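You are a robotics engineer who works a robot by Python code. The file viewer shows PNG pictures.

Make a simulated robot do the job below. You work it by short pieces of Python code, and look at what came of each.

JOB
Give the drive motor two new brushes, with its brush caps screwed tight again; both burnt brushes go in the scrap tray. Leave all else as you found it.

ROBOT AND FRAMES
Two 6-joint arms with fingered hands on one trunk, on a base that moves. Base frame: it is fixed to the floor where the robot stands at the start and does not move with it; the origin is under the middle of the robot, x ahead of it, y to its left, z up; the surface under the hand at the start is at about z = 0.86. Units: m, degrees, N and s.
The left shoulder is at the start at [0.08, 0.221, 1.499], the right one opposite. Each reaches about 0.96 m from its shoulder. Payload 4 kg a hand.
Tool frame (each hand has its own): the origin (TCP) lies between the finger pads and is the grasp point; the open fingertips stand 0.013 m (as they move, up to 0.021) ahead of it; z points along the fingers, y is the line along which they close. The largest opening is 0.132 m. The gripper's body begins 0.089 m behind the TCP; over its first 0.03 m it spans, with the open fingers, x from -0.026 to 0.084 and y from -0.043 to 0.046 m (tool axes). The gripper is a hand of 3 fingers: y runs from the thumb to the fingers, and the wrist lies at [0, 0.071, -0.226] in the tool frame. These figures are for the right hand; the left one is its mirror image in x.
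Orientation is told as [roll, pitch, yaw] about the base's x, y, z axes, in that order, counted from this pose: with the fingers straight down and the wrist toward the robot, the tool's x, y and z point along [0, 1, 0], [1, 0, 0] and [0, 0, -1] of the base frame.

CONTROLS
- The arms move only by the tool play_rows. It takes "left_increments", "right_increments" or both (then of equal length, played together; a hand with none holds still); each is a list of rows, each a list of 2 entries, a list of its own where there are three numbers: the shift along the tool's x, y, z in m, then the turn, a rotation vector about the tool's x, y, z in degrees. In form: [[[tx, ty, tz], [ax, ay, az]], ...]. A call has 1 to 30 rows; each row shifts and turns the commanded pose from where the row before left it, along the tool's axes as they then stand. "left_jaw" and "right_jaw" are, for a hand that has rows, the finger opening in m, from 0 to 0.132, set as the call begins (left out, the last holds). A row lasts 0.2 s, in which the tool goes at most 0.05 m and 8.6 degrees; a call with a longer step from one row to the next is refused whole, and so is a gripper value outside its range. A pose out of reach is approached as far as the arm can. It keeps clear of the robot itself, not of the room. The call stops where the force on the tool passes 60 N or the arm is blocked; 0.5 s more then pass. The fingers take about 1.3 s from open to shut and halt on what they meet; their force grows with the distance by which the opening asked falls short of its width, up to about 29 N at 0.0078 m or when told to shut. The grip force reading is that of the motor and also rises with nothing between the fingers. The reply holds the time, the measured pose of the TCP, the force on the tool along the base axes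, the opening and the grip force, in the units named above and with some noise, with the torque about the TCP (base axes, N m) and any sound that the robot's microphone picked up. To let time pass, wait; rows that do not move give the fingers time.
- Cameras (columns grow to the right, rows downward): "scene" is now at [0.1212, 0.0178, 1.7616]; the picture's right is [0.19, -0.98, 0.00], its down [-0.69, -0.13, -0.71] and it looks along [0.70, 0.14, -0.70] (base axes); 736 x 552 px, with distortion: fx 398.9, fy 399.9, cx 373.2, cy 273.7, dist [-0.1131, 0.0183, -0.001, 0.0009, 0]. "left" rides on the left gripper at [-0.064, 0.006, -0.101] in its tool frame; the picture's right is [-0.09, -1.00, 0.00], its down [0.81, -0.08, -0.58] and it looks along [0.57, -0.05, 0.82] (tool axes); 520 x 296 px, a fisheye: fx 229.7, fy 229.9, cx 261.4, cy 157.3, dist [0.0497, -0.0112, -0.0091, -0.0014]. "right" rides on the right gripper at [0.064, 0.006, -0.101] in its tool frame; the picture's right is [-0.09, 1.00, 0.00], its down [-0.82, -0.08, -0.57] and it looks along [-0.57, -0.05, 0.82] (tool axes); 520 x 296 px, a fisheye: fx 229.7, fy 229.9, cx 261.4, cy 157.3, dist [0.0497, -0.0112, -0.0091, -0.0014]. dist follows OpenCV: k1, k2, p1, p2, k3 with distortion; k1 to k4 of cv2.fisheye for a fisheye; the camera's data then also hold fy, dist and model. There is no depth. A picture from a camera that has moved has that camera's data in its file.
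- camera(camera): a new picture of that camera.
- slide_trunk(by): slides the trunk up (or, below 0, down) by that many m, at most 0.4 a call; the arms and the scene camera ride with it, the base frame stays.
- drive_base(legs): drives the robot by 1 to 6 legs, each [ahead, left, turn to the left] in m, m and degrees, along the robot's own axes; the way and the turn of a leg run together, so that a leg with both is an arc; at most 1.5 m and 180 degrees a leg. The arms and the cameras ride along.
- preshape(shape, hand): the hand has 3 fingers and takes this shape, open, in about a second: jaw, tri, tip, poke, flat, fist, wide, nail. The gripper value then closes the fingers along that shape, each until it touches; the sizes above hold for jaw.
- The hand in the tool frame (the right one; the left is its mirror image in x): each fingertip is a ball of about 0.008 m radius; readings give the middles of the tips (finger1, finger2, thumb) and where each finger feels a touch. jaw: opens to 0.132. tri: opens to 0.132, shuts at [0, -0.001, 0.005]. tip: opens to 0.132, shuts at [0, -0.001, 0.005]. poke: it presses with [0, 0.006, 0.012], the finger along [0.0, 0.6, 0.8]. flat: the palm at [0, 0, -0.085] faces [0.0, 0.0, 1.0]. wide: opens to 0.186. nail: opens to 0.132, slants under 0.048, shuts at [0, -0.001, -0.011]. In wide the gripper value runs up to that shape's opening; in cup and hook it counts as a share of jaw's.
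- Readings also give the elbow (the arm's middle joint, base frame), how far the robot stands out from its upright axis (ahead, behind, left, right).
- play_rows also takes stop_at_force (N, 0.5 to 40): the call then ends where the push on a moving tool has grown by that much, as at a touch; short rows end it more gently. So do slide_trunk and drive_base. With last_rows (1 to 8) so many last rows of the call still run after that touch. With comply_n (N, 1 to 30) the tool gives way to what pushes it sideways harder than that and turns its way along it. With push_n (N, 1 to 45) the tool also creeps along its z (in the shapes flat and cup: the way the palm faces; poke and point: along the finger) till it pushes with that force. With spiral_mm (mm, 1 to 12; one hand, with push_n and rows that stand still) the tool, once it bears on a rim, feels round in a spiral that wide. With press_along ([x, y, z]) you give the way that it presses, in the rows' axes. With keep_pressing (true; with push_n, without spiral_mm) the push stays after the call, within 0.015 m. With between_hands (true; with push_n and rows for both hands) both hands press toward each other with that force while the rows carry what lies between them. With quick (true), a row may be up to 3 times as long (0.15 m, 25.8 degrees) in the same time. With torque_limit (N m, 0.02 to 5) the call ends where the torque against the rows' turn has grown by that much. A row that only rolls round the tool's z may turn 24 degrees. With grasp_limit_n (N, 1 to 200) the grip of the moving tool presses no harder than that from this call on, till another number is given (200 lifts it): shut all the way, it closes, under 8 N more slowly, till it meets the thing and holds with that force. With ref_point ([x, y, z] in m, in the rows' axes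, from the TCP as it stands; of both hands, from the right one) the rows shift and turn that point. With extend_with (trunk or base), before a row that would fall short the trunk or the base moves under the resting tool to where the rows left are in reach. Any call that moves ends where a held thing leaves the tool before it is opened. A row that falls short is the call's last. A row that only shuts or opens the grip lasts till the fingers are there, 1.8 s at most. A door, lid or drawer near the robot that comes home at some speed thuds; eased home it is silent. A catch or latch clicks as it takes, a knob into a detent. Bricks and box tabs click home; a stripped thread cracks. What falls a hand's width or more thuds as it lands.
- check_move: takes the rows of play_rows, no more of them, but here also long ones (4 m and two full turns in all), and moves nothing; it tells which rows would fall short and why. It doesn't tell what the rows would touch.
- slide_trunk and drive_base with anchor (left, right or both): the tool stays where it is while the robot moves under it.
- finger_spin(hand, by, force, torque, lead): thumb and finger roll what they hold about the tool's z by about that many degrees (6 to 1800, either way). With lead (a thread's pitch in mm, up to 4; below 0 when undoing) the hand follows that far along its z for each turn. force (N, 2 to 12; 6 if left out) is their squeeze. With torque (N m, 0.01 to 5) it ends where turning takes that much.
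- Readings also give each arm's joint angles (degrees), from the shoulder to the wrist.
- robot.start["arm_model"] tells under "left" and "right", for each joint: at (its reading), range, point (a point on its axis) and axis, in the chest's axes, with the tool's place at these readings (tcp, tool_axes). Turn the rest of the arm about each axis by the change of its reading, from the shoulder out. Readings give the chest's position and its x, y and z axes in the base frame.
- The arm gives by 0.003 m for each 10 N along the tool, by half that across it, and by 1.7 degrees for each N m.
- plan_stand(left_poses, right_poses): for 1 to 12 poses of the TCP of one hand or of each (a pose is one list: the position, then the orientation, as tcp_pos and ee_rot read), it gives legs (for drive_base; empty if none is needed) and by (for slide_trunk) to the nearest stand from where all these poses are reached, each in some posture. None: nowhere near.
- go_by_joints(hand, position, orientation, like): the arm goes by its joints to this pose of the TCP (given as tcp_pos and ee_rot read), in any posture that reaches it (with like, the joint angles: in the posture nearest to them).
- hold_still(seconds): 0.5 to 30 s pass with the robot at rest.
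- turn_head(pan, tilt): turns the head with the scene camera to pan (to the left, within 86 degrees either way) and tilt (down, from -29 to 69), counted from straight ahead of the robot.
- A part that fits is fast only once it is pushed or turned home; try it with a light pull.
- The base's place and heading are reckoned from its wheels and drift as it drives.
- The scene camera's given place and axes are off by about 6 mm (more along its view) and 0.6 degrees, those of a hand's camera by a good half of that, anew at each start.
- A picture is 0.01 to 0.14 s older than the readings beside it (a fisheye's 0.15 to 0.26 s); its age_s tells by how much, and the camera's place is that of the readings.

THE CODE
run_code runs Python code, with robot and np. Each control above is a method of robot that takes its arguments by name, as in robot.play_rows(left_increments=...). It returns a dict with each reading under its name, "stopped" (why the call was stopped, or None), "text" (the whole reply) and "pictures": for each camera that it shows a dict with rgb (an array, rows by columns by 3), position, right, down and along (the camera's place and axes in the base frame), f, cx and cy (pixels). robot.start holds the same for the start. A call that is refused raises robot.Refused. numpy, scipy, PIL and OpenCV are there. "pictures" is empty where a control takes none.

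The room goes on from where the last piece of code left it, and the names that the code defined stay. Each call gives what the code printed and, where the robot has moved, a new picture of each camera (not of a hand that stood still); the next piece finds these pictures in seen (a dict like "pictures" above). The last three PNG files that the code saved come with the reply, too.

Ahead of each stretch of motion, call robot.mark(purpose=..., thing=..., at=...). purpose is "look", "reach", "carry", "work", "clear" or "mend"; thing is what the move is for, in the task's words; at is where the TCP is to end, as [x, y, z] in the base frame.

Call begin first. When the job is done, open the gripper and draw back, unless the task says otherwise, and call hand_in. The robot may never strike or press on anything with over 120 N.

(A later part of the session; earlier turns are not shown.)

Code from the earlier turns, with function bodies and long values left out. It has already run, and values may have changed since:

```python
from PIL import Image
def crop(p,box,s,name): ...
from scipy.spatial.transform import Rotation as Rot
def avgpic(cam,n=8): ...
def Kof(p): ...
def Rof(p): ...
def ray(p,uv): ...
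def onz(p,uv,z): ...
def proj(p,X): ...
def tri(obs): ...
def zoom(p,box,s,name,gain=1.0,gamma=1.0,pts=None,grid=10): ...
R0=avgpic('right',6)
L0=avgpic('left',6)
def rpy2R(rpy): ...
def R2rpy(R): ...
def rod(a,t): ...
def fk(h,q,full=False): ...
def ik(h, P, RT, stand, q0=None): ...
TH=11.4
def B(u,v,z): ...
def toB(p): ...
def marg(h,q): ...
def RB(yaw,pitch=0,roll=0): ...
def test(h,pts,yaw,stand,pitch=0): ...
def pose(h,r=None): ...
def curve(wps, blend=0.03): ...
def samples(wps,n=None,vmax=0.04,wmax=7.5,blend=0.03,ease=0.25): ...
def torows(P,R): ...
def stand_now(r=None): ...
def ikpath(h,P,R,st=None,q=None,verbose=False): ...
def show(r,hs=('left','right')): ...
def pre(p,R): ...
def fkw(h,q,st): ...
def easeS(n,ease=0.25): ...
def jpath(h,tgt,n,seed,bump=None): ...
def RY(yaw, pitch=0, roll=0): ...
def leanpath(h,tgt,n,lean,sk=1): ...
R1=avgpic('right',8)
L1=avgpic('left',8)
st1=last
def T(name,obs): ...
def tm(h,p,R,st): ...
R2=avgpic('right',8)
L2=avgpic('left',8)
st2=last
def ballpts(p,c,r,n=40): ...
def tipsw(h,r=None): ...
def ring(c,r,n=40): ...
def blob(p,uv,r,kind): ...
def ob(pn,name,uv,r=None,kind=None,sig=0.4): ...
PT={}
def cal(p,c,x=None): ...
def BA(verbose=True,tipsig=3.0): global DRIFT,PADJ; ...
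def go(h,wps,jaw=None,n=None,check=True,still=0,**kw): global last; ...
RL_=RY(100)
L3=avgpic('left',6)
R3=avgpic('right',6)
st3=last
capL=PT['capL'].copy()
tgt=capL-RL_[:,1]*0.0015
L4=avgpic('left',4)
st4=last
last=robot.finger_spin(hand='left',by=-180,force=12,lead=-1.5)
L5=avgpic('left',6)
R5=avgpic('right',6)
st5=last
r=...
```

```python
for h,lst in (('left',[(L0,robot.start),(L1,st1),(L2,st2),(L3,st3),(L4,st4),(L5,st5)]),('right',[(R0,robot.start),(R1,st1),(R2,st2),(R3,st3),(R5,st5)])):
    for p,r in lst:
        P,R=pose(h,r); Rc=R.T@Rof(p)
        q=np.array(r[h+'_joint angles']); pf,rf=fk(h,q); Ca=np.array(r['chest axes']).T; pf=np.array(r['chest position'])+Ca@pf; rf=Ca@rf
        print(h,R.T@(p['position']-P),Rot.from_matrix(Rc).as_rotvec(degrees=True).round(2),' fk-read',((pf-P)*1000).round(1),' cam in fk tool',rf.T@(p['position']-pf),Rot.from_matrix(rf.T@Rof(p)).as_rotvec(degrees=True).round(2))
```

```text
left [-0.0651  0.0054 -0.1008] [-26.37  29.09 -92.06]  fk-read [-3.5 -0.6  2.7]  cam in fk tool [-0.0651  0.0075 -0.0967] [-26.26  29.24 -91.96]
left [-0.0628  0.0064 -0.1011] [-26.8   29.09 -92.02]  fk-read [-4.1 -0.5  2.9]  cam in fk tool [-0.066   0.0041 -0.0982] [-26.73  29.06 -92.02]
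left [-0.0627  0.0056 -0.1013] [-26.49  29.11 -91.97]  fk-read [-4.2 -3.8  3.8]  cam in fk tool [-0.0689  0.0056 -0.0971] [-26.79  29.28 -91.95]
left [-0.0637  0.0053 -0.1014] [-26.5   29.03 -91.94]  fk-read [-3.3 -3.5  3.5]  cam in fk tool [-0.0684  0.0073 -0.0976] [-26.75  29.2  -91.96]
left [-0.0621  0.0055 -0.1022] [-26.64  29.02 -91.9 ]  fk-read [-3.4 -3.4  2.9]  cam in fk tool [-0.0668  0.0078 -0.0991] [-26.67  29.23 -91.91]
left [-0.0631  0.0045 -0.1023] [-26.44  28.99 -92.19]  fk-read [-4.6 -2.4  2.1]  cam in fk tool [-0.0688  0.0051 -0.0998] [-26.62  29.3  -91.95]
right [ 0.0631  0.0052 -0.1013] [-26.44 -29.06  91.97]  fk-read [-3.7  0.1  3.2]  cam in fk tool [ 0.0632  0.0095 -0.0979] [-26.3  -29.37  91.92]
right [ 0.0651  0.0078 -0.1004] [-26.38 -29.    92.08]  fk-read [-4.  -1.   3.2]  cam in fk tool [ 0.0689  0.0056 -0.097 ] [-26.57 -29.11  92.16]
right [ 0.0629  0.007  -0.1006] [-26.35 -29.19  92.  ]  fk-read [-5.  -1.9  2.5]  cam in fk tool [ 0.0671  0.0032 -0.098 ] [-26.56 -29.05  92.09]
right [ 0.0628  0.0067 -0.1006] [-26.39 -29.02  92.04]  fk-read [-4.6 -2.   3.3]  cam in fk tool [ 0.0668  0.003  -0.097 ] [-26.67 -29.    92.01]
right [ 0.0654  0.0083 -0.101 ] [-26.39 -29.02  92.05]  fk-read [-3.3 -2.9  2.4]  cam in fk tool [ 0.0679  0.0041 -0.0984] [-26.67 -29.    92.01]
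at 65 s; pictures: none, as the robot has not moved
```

```python
Z0=[[0,0,0],[0,0,0]]
def rollrows(ang,dz=0.0,step=17):
    n=int(np.ceil(abs(ang)/step))+1; s=np.diff(easeS(n,0.15)); return [[[0,0,float(dz*k)],[0,0,float(ang*k)]] for k in s]
def brief(r,h='left'):
    p,R=pose(h,r); print('t',r['clock'],r['stopped'],toB(p),'yaw',round(R2rpy(R)[2]-TH,1),'F',r.get(h+'_mean force',r[h+'_force']),'M',r[h+'_moment'],'open',r[h+'_opening'],'g',r[h+'_grasp_force'],'tips',np.array(r[h+'_fingertips'])[:,1:].ravel(),[k+':'+str(r[k]) for k in r if 'sound' in k or 'heard' in k])
print(robot.check_move(left_increments=rollrows(45)+rollrows(-85,-0.002))['text'])
def back(ang,dz=0):
    global last
    last=robot.play_rows(left_increments=[Z0]+rollrows(ang,dz),left_jaw=0.031); brief(last)
def shut(lim=200):
    global last
    last=robot.play_rows(left_increments=[Z0],left_jaw=0.0,grasp_limit_n=lim); brief(last)
def undo(ang=85,lift=0.002):
    global last
    last=robot.play_rows(left_increments=rollrows(-ang,-lift)+[Z0]*2); brief(last)
back(45); shut(20); undo()
print(last['text'])
```

```text
every row is in reach
left fingertips at the last pose, as now bent (base frame): [[0.679, 0.27, 0.984], [0.668, 0.249, 0.983], [0.713, 0.238, 0.984]]
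t 66.7 None [0.7276 0.1085 0.9853] yaw 54.9 F [0.5, -0.9, -0.9] M [-0.01, 0.01, 0.01] open 0.0318 g 0.0 tips [ 0.0233  0.0047  0.0242  0.0051 -0.0239  0.0036] []
t 68.0 None [0.7275 0.1081 0.9851] yaw 55.0 F [-0.17, 0.11, 0.29] M [0.03, -0.01, 0.05] open 0.0196 g 13.7 tips [ 0.0179  0.0056  0.0163  0.0039 -0.0187  0.0027] []
t 69.8 None [0.7307 0.1075 0.9867] yaw 140.2 F [1.81, 0.65, -2.18] M [0.01, 0.03, -0.03] open 0.0191 g 19.8 tips [ 0.0156  0.0048  0.0144  0.0046 -0.0187  0.0027] []
clock: 69.8
left_tcp_pos: [0.695, 0.2498, 0.9867]
left_ee_rot: [0.0, -0.3, 151.6]
left_force: [2.1, 0.1, -2.2]
left_mean force: [1.81, 0.65, -2.18]
left_moment: [0.01, 0.03, -0.03]
left_opening: 0.0191
left_grasp_force: 19.8
left_shape: tip
left_fingertips: [[-0.012, 0.0156, 0.0048], [0.0124, 0.0144, 0.0046], [0.0005, -0.0187, 0.0027]]
left_touch: [[-0.0089, 0.0121, 0.0048], [0.0081, 0.0115, 0.0035], [0.0001, -0.012, 0.0036]]
left_joint angles: [-27.6, 15.8, 0.0, 91.7, 12.8, -69.7, 160.5]
left_elbow: [0.2944, 0.3381, 1.1502]
right_tcp_pos: [0.7004, 0.0065, 1.0529]
right_ee_rot: [0.4, 0.1, -108.5]
right_force: [-0.3, -1.0, 0.7]
right_mean force: [-0.14, -0.28, -0.38]
right_moment: [0.02, -0.02, -0.01]
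right_opening: 0.1318
right_grasp_force: 0.0
right_shape: jaw
right_fingertips: [[0.0122, 0.0736, 0.005], [-0.0124, 0.0742, 0.0048], [-0.0004, -0.0741, 0.0041]]
right_joint angles: [18.3, 4.5, 0.0, 118.2, 38.8, -103.6, 124.4]
right_elbow: [0.3631, -0.0619, 1.1276]
left joints allow a turn about the tool's z of: [90.0, -10.0]
trunk travel left (down, up): [-0.751, 0.089]
robot x, y, heading: [0.1525, 0.1235, 18.1]
stands out: [0.621, 0.29, 0.316, 0.398]
chest position: [0.1568, 0.1241, 1.4987]
chest axes: [[0.9498, 0.3129, -0.003], [-0.3129, 0.9498, 0.0008], [0.0031, 0.0002, 1.0]]
head pan, tilt: [11.0, 44.3]
at 70 s; pictures: scene, left
```

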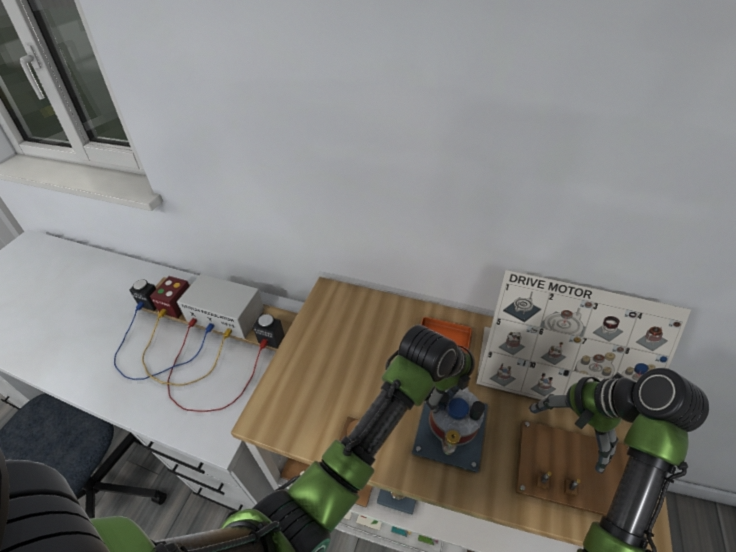

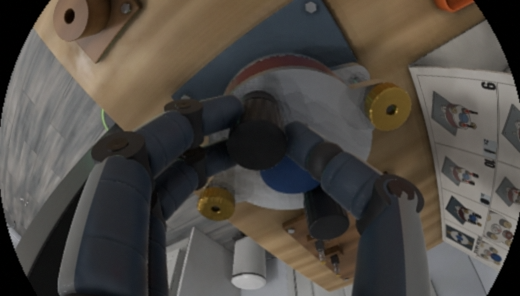

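```python
HIST=[avgpic('left',3)]; nst=1
for i in range(5):
    back(85,0.0017); shut(20); undo(); nst+=1; HIST.append(avgpic('left',3))
    if last['stopped'] or last['left_mean force'][2]>-1.0: break
print(nst)
W=[Image.fromarray((np.clip(p['rgb']/255*2.0,0,1)**0.7*255).astype(np.uint8)).crop((215,75,300,185)).resize((340,440),Image.BICUBIC) for p in HIST]
im=Image.new('RGB',(340*3,440*2))
for i,w in enumerate(W): im.paste(w,(340*(i%3),440*(i//3)))
im.save('a.png')
```

```text
t 72.6 None [0.7283 0.1077 0.9874] yaw 54.9 F [-0.3, 0.5, -0.3] M [-0.01, 0.02, -0.01] open 0.0308 g 0.1 tips [ 0.0242  0.0059  0.022   0.0047 -0.0236  0.0043] []
t 74.0 None [0.7287 0.1073 0.9869] yaw 55.0 F [0.51, 0.18, 0.16] M [0.03, -0.04, -0.01] open 0.0188 g 19.9 tips [ 0.0156  0.0044  0.0166  0.0051 -0.0174  0.003 ] []
t 75.7 None [0.7303 0.1071 0.9861] yaw 140.3 F [4.97, 3.33, -2.83] M [0.05, 0.02, -0.03] open 0.019 g 20.3 tips [ 0.0154  0.0048  0.0162  0.0048 -0.0174  0.003 ] []
t 78.8 None [0.7276 0.1073 0.9876] yaw 55.0 F [0.2, 0.0, 0.1] M [0.0, 0.01, -0.01] open 0.0313 g 0.1 tips [ 0.0224  0.0051  0.0231  0.0047 -0.0233  0.0037] []
t 80.0 None [0.7285 0.1067 0.9861] yaw 55.2 F [0.46, 0.16, 0.07] M [0.01, -0.03, 0.0] open 0.0196 g 14.0 tips [ 0.016   0.0052  0.0163  0.0044 -0.0184  0.0025] []
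t 81.8 None [0.7294 0.108  0.9885] yaw 140.1 F [3.53, 2.43, -2.0] M [0.08, -0.01, 0.0] open 0.0195 g 19.8 tips [ 0.0144  0.0045  0.0163  0.0044 -0.0184  0.0025] []
t 85.4 None [0.7286 0.1076 0.9876] yaw 54.8 F [-0.5, 0.4, 0.0] M [0.06, 0.01, 0.01] open 0.0322 g 0.0 tips [ 0.0235  0.0046  0.0231  0.0052 -0.0242  0.0041] []
t 86.6 None [0.7285 0.1072 0.9876] yaw 55.0 F [-0.2, 0.01, -0.1] M [0.01, -0.02, -0.02] open 0.0197 g 14.2 tips [ 0.0177  0.0048  0.0168  0.005  -0.0175  0.0043] []
t 88.5 None [0.7302 0.1072 0.9881] yaw 140.3 F [3.61, 0.73, -3.38] M [0.02, 0.01, -0.04] open 0.0196 g 20.9 tips [ 0.0157  0.0053  0.016   0.005  -0.0188  0.0029] []
t 91.4 None [0.7281 0.1078 0.9882] yaw 55.0 F [0.2, 0.0, 0.4] M [0.02, 0.01, 0.02] open 0.032 g 0.0 tips [ 0.0234  0.005   0.0231  0.0044 -0.0242  0.0039] []
t 92.6 None [0.7281 0.1077 0.988 ] yaw 55.1 F [0.07, 0.3, 0.01] M [0.01, -0.02, -0.01] open 0.0207 g 14.3 tips [ 0.0168  0.0057  0.0171  0.0053 -0.0179  0.0031] []
t 94.3 None [0.729  0.1082 0.9886] yaw 139.9 F [3.47, 2.39, -1.42] M [0.0, 0.04, -0.02] open 0.0202 g 20.3 tips [ 0.0155  0.0053  0.017   0.0049 -0.0179  0.0031] []
t 96.9 None [0.7274 0.1066 0.9879] yaw 54.9 F [0.6, 0.4, -1.0] M [-0.04, 0.0, -0.02] open 0.0317 g 0.0 tips [ 0.0223  0.0042  0.0225  0.0054 -0.0241  0.004 ] []
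t 98.1 None [0.7276 0.1064 0.9878] yaw 54.9 F [0.13, 0.14, -0.05] M [0.02, -0.03, -0.04] open 0.0205 g 13.9 tips [ 0.0168  0.0047  0.0165  0.0049 -0.0185  0.0029] []
t 99.8 None [0.7307 0.1074 0.9882] yaw 140.2 F [4.08, 2.19, -2.69] M [0.04, 0.03, -0.05] open 0.0199 g 19.5 tips [ 0.0165  0.005   0.0152  0.0049 -0.0185  0.0029] []
6
at 100 s; pictures: scene, a.png
```

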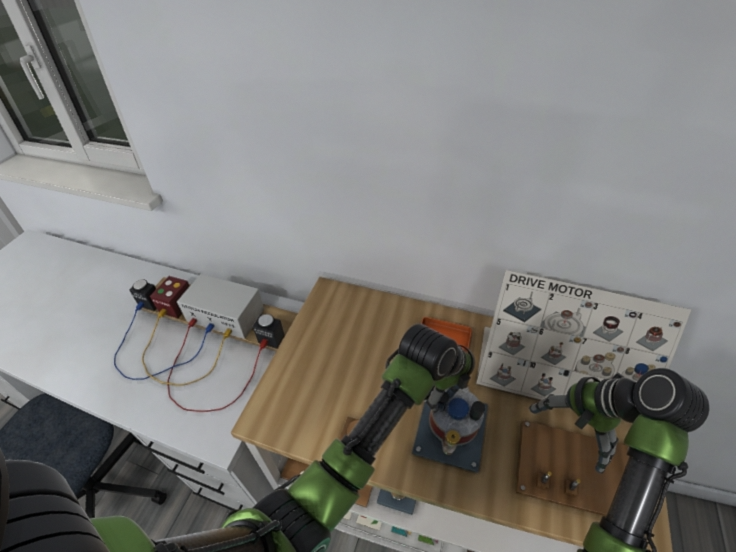

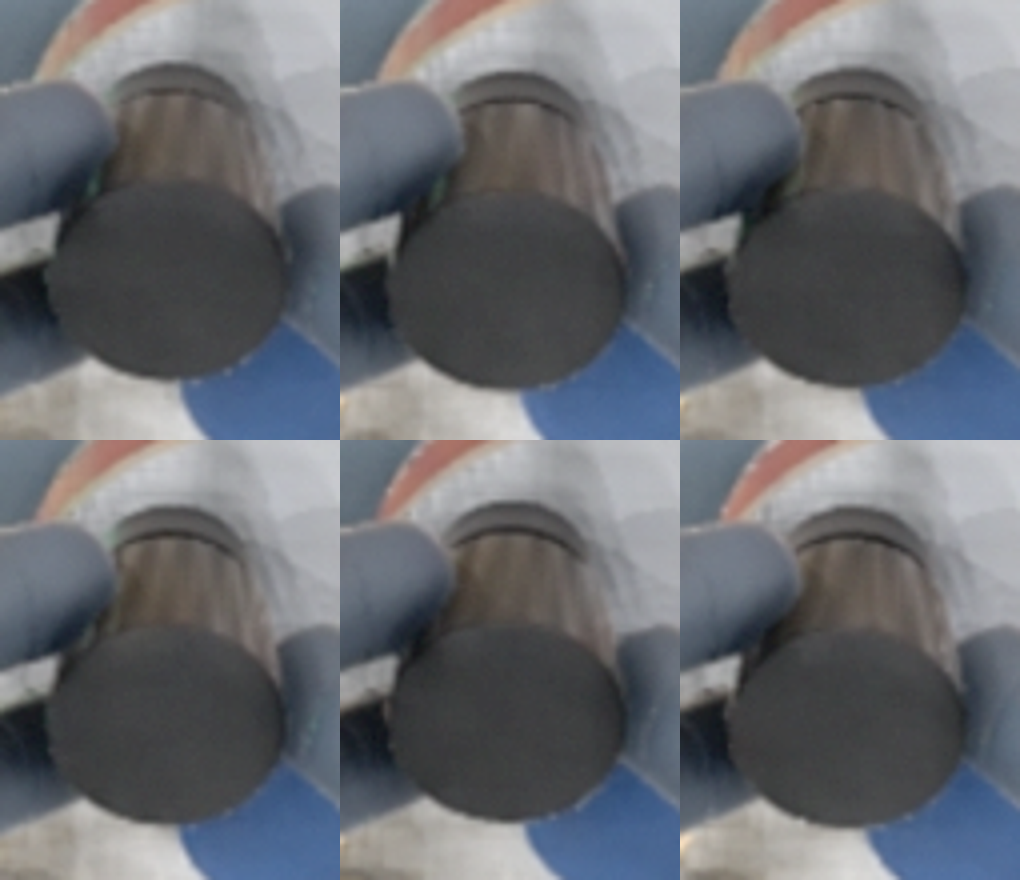

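```python
REF=[0,0.0015,0]
def back(ang,dz=0):
    global last
    last=robot.play_rows(left_increments=[Z0]+rollrows(ang,dz),left_jaw=0.031,ref_point=REF); brief(last)
def undo(ang=85,lift=0.002):
    global last
    last=robot.play_rows(left_increments=rollrows(-ang,-lift)+[Z0]*2,ref_point=REF); brief(last)
last=robot.play_rows(left_increments=[[[-0.0012,-0.0010,-0.001],[0,0,0]],Z0,Z0,Z0]); brief(last)
```

```text
t 100.7 None [0.7308 0.1074 0.9883] yaw 140.1 F [1.12, 1.27, -2.99] M [0.02, 0.03, -0.04] open 0.0198 g 20.1 tips [ 0.0165  0.005   0.0152  0.0049 -0.0185  0.0029] []
at 101 s; pictures: scene
```

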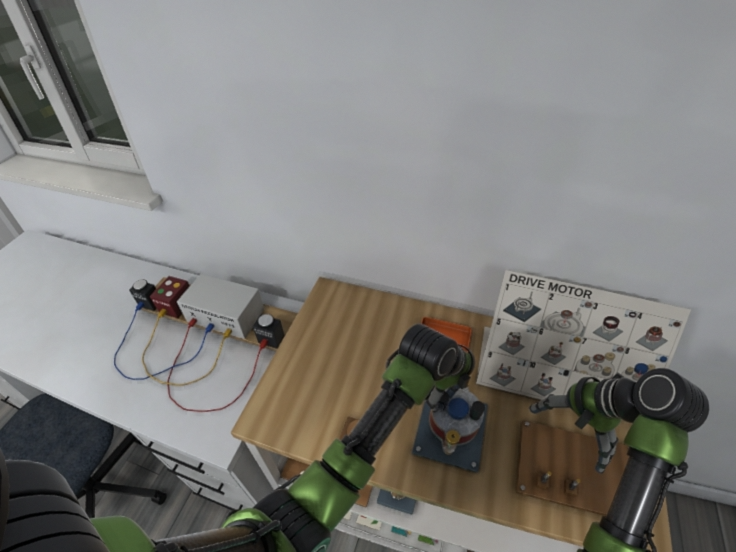

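```python
HIST.append(avgpic('left',5))
def sheet(ps,box=(215,75,300,185),s=4,name='a.png',cols=3,g=2.0):
    w,h=(box[2]-box[0])*s,(box[3]-box[1])*s
    W=[Image.fromarray((np.clip(p['rgb']/255*g,0,1)**0.7*255).astype(np.uint8)).crop(box).resize((w,h),Image.BICUBIC) for p in ps]
    im=Image.new('RGB',(w*min(cols,len(W)),h*((len(W)+cols-1)//cols)))
    for i,x in enumerate(W): im.paste(x,(w*(i%cols),h*(i//cols)))
    im.save(name)
sheet([HIST[0],HIST[3],HIST[5],HIST[6]],(230,80,290,130),9,cols=2)
for p in HIST:
    a=p['rgb'].astype(float).mean(2)[86:126,254:261].mean(1); print(a.round(0).astype(int).tolist())
```

```text
[76, 75, 72, 72, 51, 30, 25, 27, 29, 31, 28, 21, 23, 33, 33, 32, 31, 31, 30, 30, 30, 29, 29, 28, 28, 28, 28, 28, 28, 28, 28, 27, 26, 25, 23, 21, 20, 20, 20, 20]
[83, 79, 75, 74, 74, 74, 57, 28, 22, 26, 29, 30, 28, 21, 18, 30, 32, 31, 30, 31, 31, 30, 30, 30, 30, 30, 29, 29, 29, 28, 27, 27, 26, 27, 26, 25, 23, 23, 23, 22]
[80, 76, 69, 70, 67, 53, 34, 24, 26, 29, 30, 29, 20, 16, 29, 30, 29, 28, 28, 27, 27, 27, 27, 27, 27, 27, 28, 28, 27, 27, 28, 28, 29, 29, 28, 27, 26, 23, 21, 21]
[81, 78, 72, 73, 67, 44, 26, 25, 28, 29, 29, 20, 13, 22, 33, 33, 32, 31, 30, 30, 30, 29, 30, 29, 29, 28, 28, 27, 27, 27, 26, 26, 26, 25, 24, 22, 22, 22, 22, 22]
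[73, 71, 67, 63, 39, 22, 23, 26, 28, 28, 19, 13, 20, 31, 30, 29, 28, 28, 28, 28, 28, 28, 28, 28, 27, 27, 27, 26, 27, 27, 26, 25, 24, 23, 22, 22, 19, 18, 18, 18]
[82, 78, 71, 72, 69, 47, 27, 26, 29, 31, 32, 25, 15, 16, 30, 31, 28, 28, 28, 28, 27, 27, 28, 28, 28, 28, 28, 27, 28, 28, 28, 29, 29, 30, 29, 28, 26, 23, 22, 21]
[86, 82, 76, 77, 74, 55, 33, 25, 28, 30, 31, 28, 19, 13, 24, 29, 29, 28, 28, 28, 28, 28, 28, 28, 28, 28, 28, 29, 29, 30, 30, 29, 30, 31, 30, 29, 26, 24, 22, 22]
at 101 s; pictures: a.png
```

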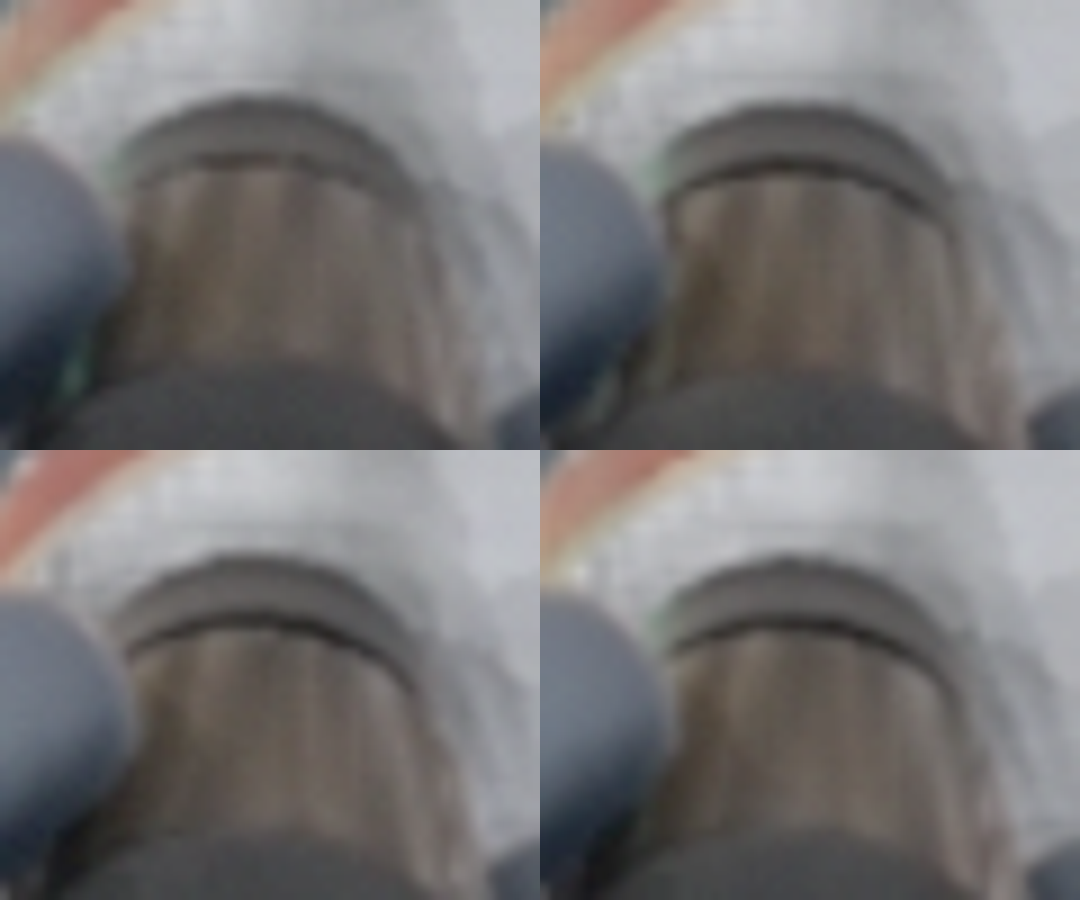

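```python
dz=0.003
for i in range(6):
    back(85,dz); dz=0.0018; shut(20); undo(); nst+=1; HIST.append(avgpic('left',3))
    if last['stopped'] or last['left_mean force'][2]>-1.0: break
print(nst)
sheet(HIST[6:],(230,80,290,130),7,cols=3)
for p in HIST[6:]:
    a=p['rgb'].astype(float).mean(2)[86:126,254:261].mean(1); print(a.round(0).astype(int).tolist())
```

```text
t 103.3 None [0.7286 0.1064 0.9876] yaw 54.7 F [0.6, 0.3, 0.4] M [-0.01, 0.04, 0.0] open 0.0305 g 0.1 tips [ 0.0226  0.0051  0.023   0.0051 -0.0253  0.0039] []
t 105.1 None [0.728  0.1075 0.987 ] yaw 54.9 F [-0.24, -0.29, 0.12] M [0.01, -0.03, 0.0] open 0.0195 g 19.6 tips [ 0.0168  0.005   0.0164  0.0052 -0.0167  0.0033] []
t 106.7 None [0.7313 0.1082 0.9891] yaw 139.8 F [2.34, -0.49, -3.57] M [-0.01, 0.06, -0.05] open 0.0191 g 19.8 tips [ 0.0161  0.0047  0.0164  0.0052 -0.0167  0.0033] []
t 109.5 None [0.7287 0.108  0.9896] yaw 54.7 F [0.7, 0.9, -1.2] M [-0.02, -0.02, 0.04] open 0.0303 g 0.0 tips [ 0.0227  0.0051  0.0226  0.0066 -0.0241  0.0044] []
t 110.7 None [0.7287 0.1079 0.9895] yaw 54.9 F [-0.31, 0.22, 0.2] M [0.04, 0.02, -0.03] open 0.0203 g 13.4 tips [ 0.0163  0.005   0.0167  0.0056 -0.0192  0.0033] []
t 112.5 None [0.7303 0.1062 0.9898] yaw 140.0 F [-0.56, -0.42, -2.1] M [-0.02, 0.06, -0.02] open 0.0206 g 19.8 tips [ 0.0163  0.005   0.016   0.0052 -0.0182  0.0038] []
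t 115.1 None [0.7289 0.1073 0.9891] yaw 55.1 F [-0.1, 0.7, 0.3] M [-0.04, 0.0, -0.04] open 0.0302 g 0.1 tips [ 0.0234  0.005   0.0227  0.0051 -0.0253  0.0034] []
t 116.2 None [0.7288 0.1073 0.9887] yaw 55.2 F [-0.05, -0.09, 0.33] M [0.03, -0.01, 0.0] open 0.0187 g 19.6 tips [ 0.0169  0.005   0.0157  0.0059 -0.018   0.0042] []
t 118.4 None [0.7304 0.1076 0.9904] yaw 139.8 F [0.16, 0.21, 0.08] M [0.0, 0.01, 0.0] open 0.0191 g 20.3 tips [ 0.0169  0.005   0.0157  0.0059 -0.0168  0.0035] []
9
[86, 82, 76, 77, 74, 55, 33, 25, 28, 30, 31, 28, 19, 13, 24, 29, 29, 28, 28, 28, 28, 28, 28, 28, 28, 28, 28, 29, 29, 30, 30, 29, 30, 31, 30, 29, 26, 24, 22, 22]
[80, 75, 68, 69, 67, 48, 28, 25, 28, 30, 31, 29, 19, 8, 15, 26, 28, 27, 27, 27, 27, 27, 27, 27, 27, 27, 27, 27, 27, 27, 27, 26, 27, 28, 28, 27, 26, 25, 24, 23]
[84, 82, 78, 77, 53, 31, 25, 28, 31, 31, 26, 15, 13, 24, 33, 32, 31, 31, 31, 31, 31, 31, 30, 30, 30, 30, 29, 29, 29, 28, 28, 27, 27, 26, 25, 23, 23, 22, 22, 22]
[80, 78, 73, 63, 40, 26, 28, 30, 32, 30, 16, 15, 26, 33, 32, 31, 30, 30, 30, 29, 29, 29, 30, 29, 30, 30, 30, 30, 31, 31, 32, 32, 31, 29, 25, 24, 22, 22, 21, 21]
at 118 s; pictures: scene, a.png
```

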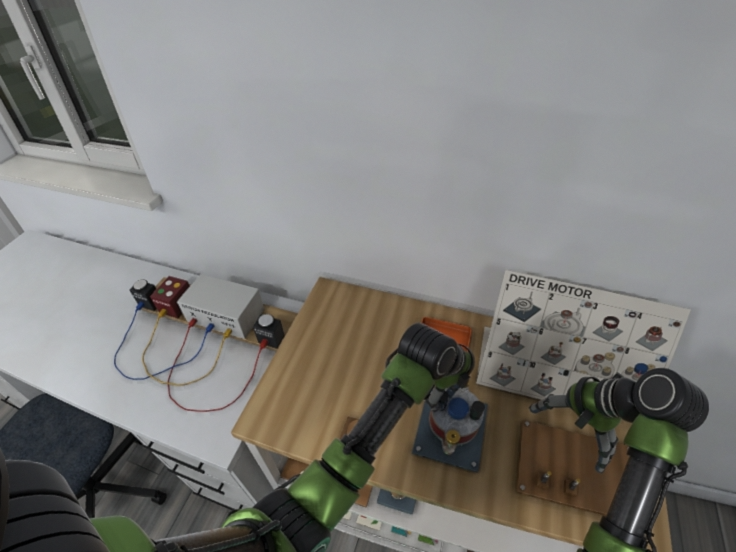

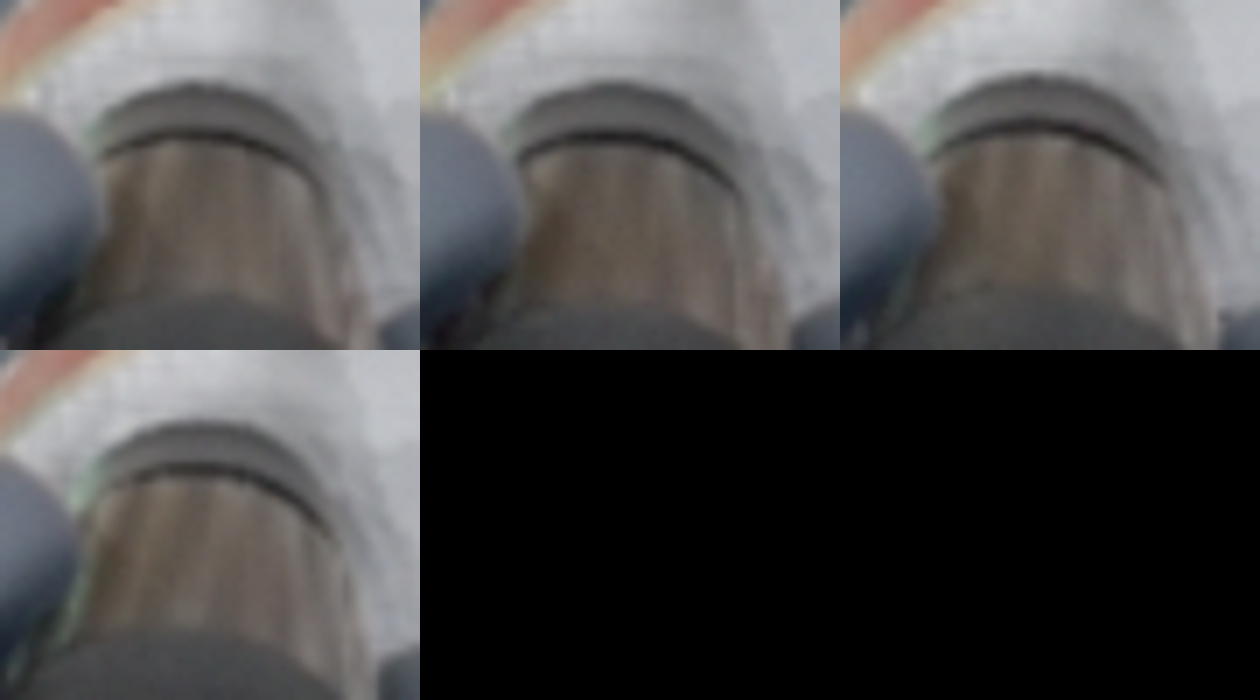

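```python
LcapOff=HIST[-1]; stOff=last
robot.mark(purpose='carry',thing='brush cap',at=(pose('left')[0]+[0,0,0.05]).tolist())
last=robot.play_rows(left_increments=[[[0,0,-0.002],[0,0,0]]]*3+[Z0]*2,stop_at_force=6); brief(last)
HIST.append(avgpic('left',4))
sheet(HIST[-3:],(200,70,320,190),5,cols=3)
```

```text
t 119.6 None [0.7302 0.1076 0.9953] yaw 139.8 F [-0.14, -0.02, -0.34] M [-0.05, -0.01, 0.03] open 0.0191 g 20.0 tips [ 0.0169  0.005   0.0157  0.0059 -0.0168  0.0035] []
at 120 s; pictures: scene, left, a.png
```

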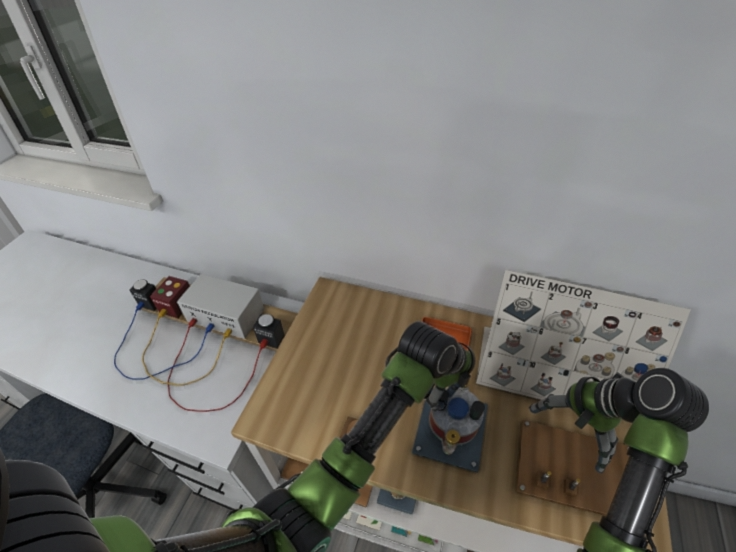

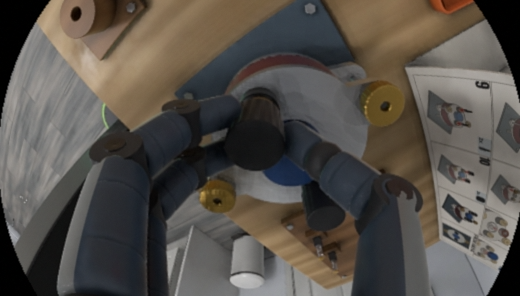

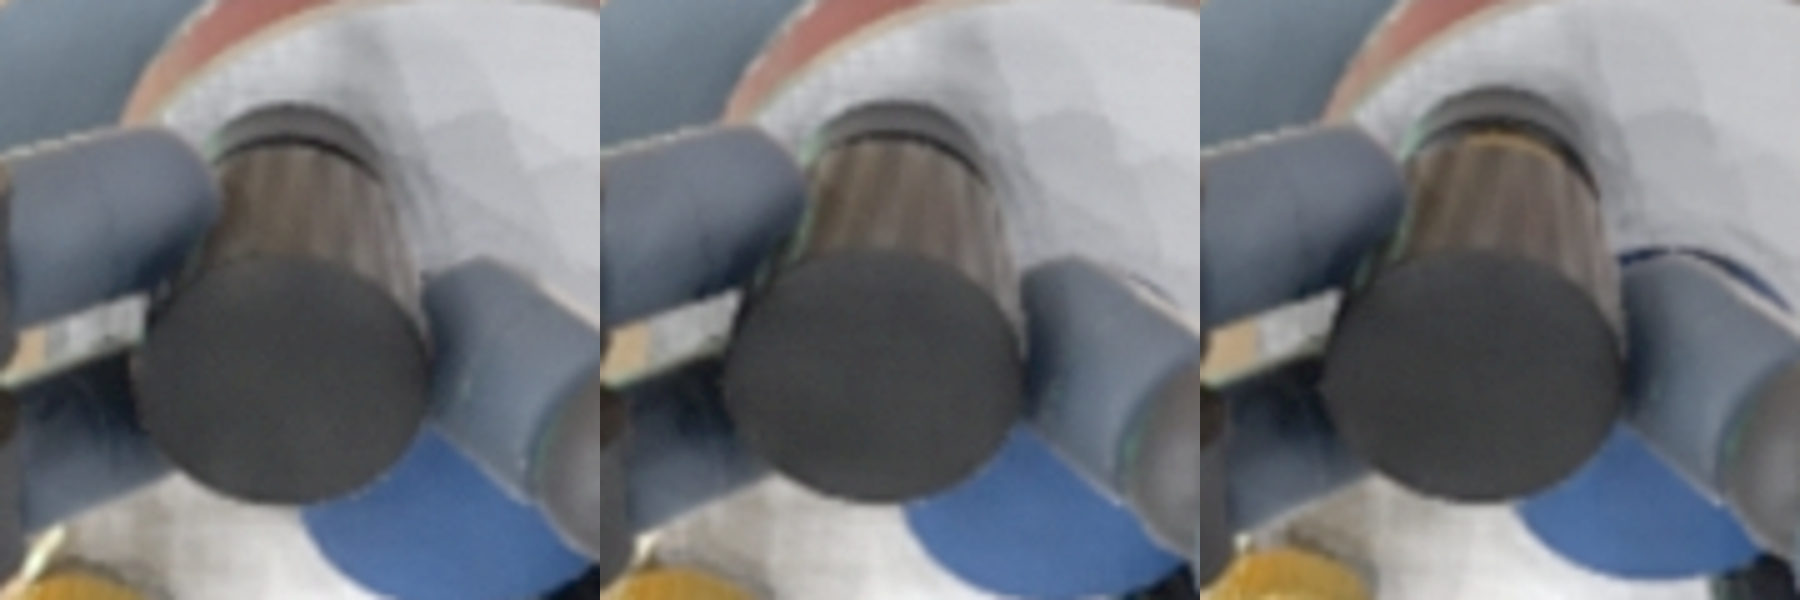

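```python
p0,Rq=pose('left'); PARK=(B(0.665,0.245,1.05),RY(130))
robot.mark(purpose='carry',thing='brush cap',at=PARK[0].tolist())
go('left',[(p0+[0,0,0.06],Rq,0.02),PARK],vmax=0.025,ease=0.3)
L6=avgpic('left',8); R6=avgpic('right',10); S6=avgpic('scene',12); st6=last
zoom(R6,(55,135,135,215),12,'a.png',1.8,0.7); zoom(S6,(420,375,500,440),12,'b.png',1.6,0.8); zoom(L6,(360,20,480,140),8,'c.png',1.6,0.7)
```

```text
t 122.5 stopped None
left B [0.6639 0.2444 1.0505] rpyB [ -0.2  -0.3 130.3] F [-0.6, -0.7, 0.0] M [0.03, 0.0, 0.02] open 0.0188 grip 19.6 q [-10.4, 6.3, 0.0, 115.6, 27.3, -91.6, 142.0]
at 123 s; pictures: scene, left, a.png, b.png, c.png
```

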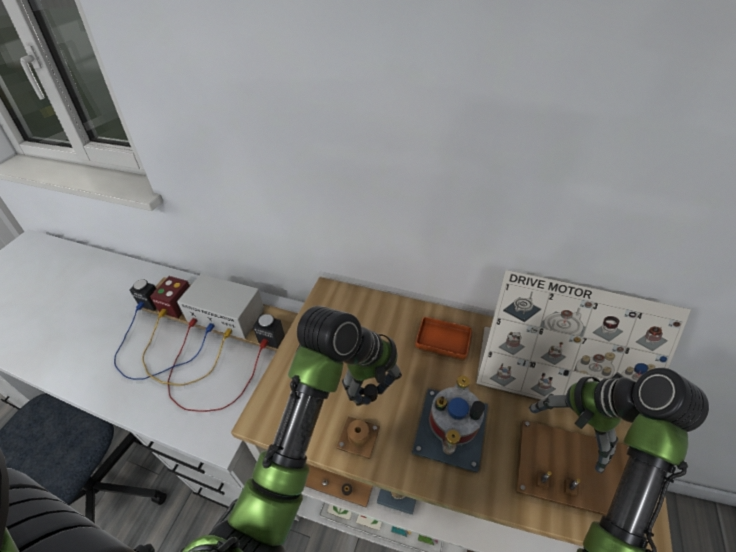

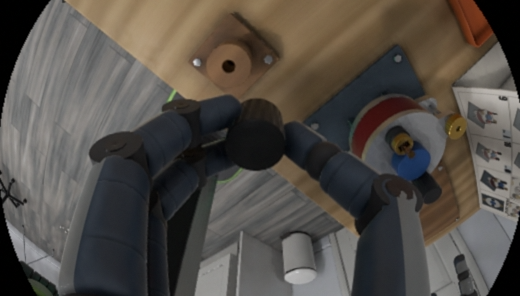

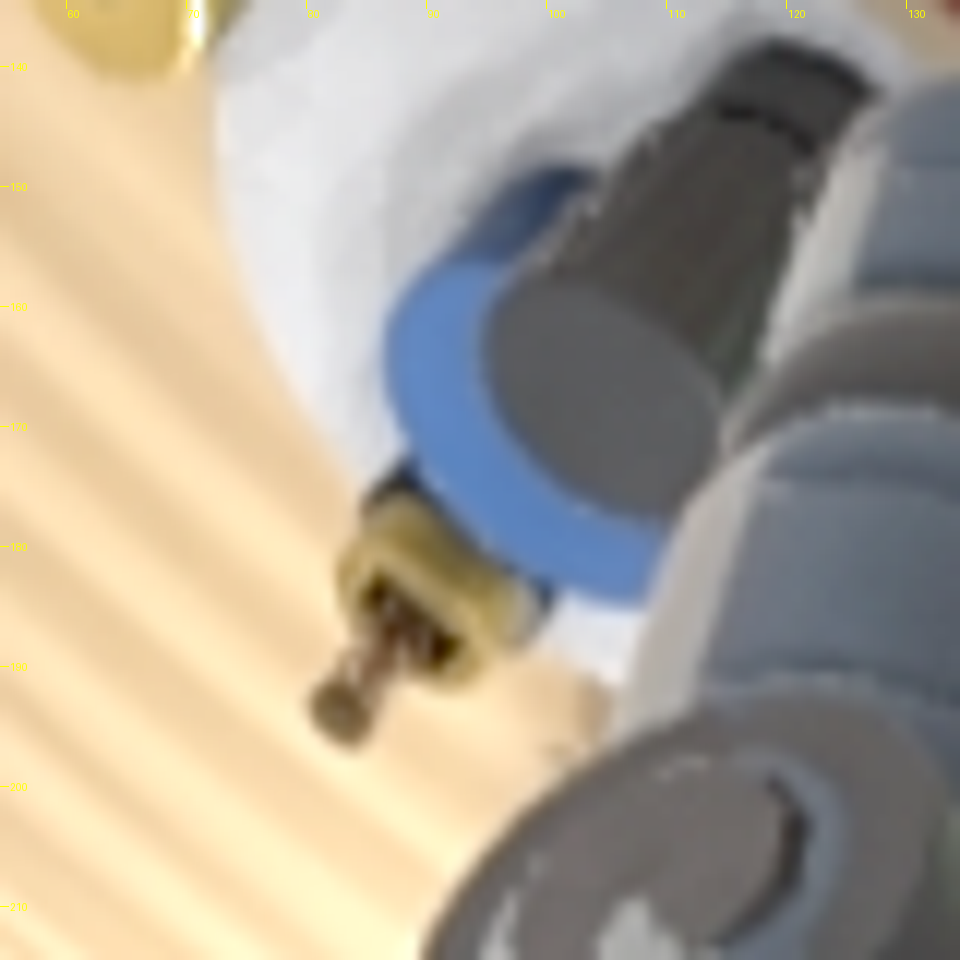

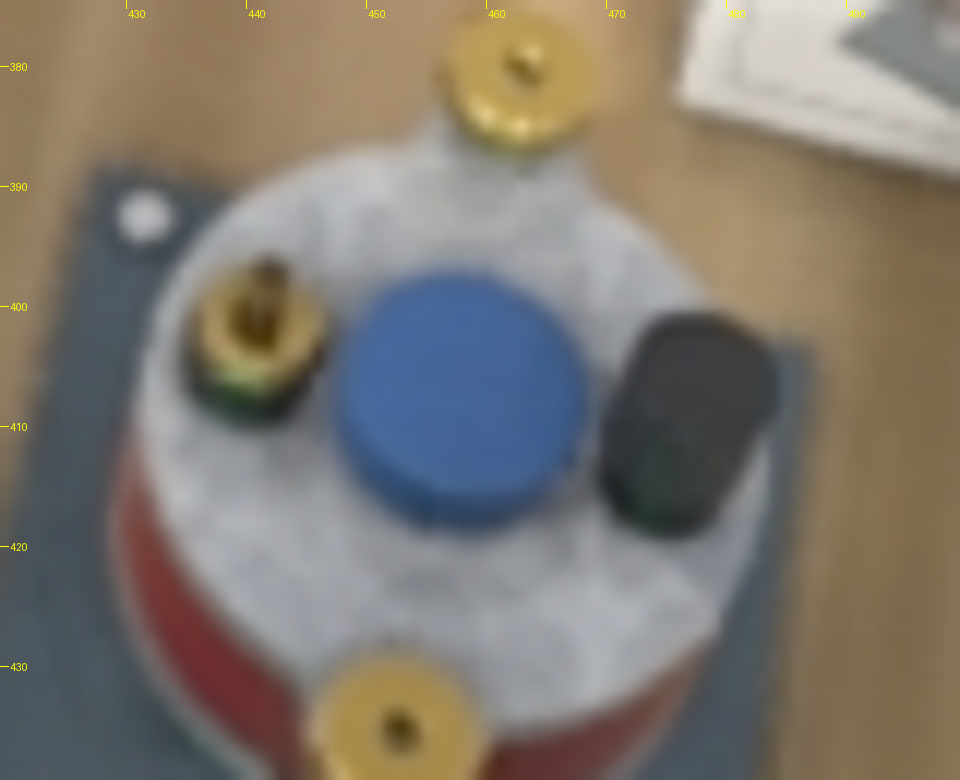

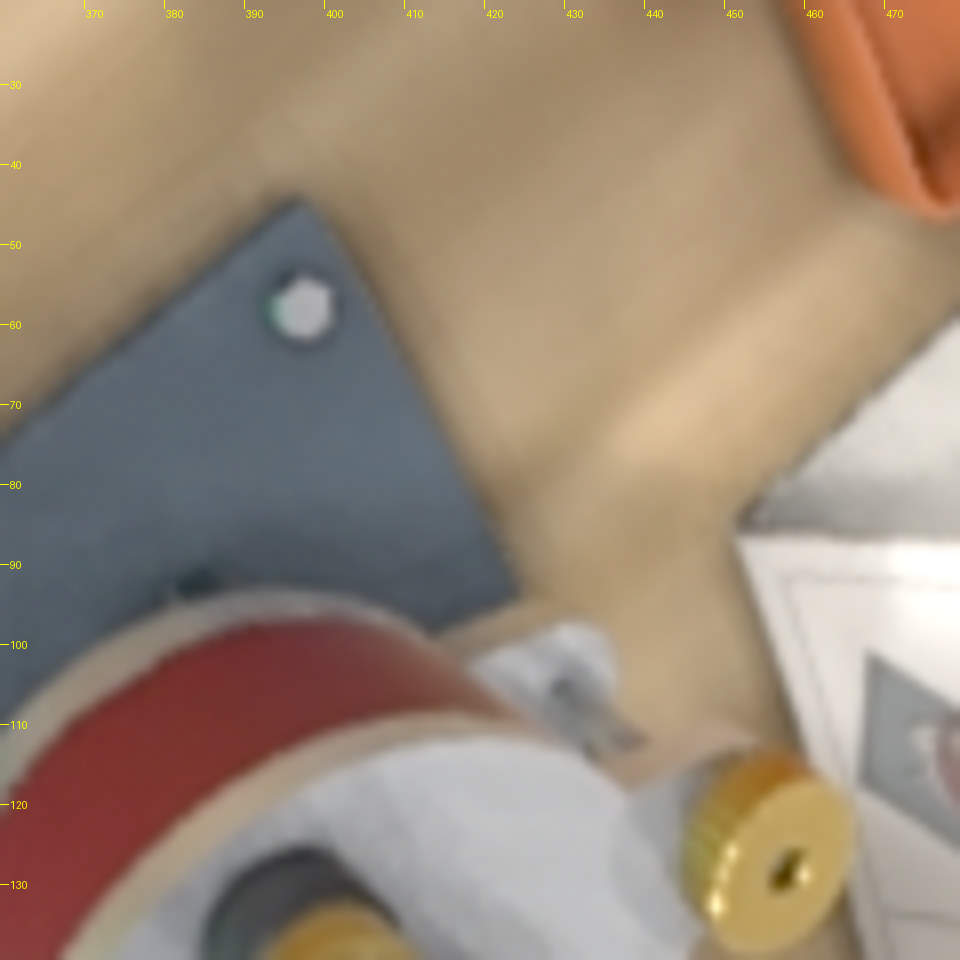

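```python
zoom(L6,(378,120,433,175),18,'a.png',1.8,0.7,grid=5)
```

```text
at 123 s; pictures: a.png
```

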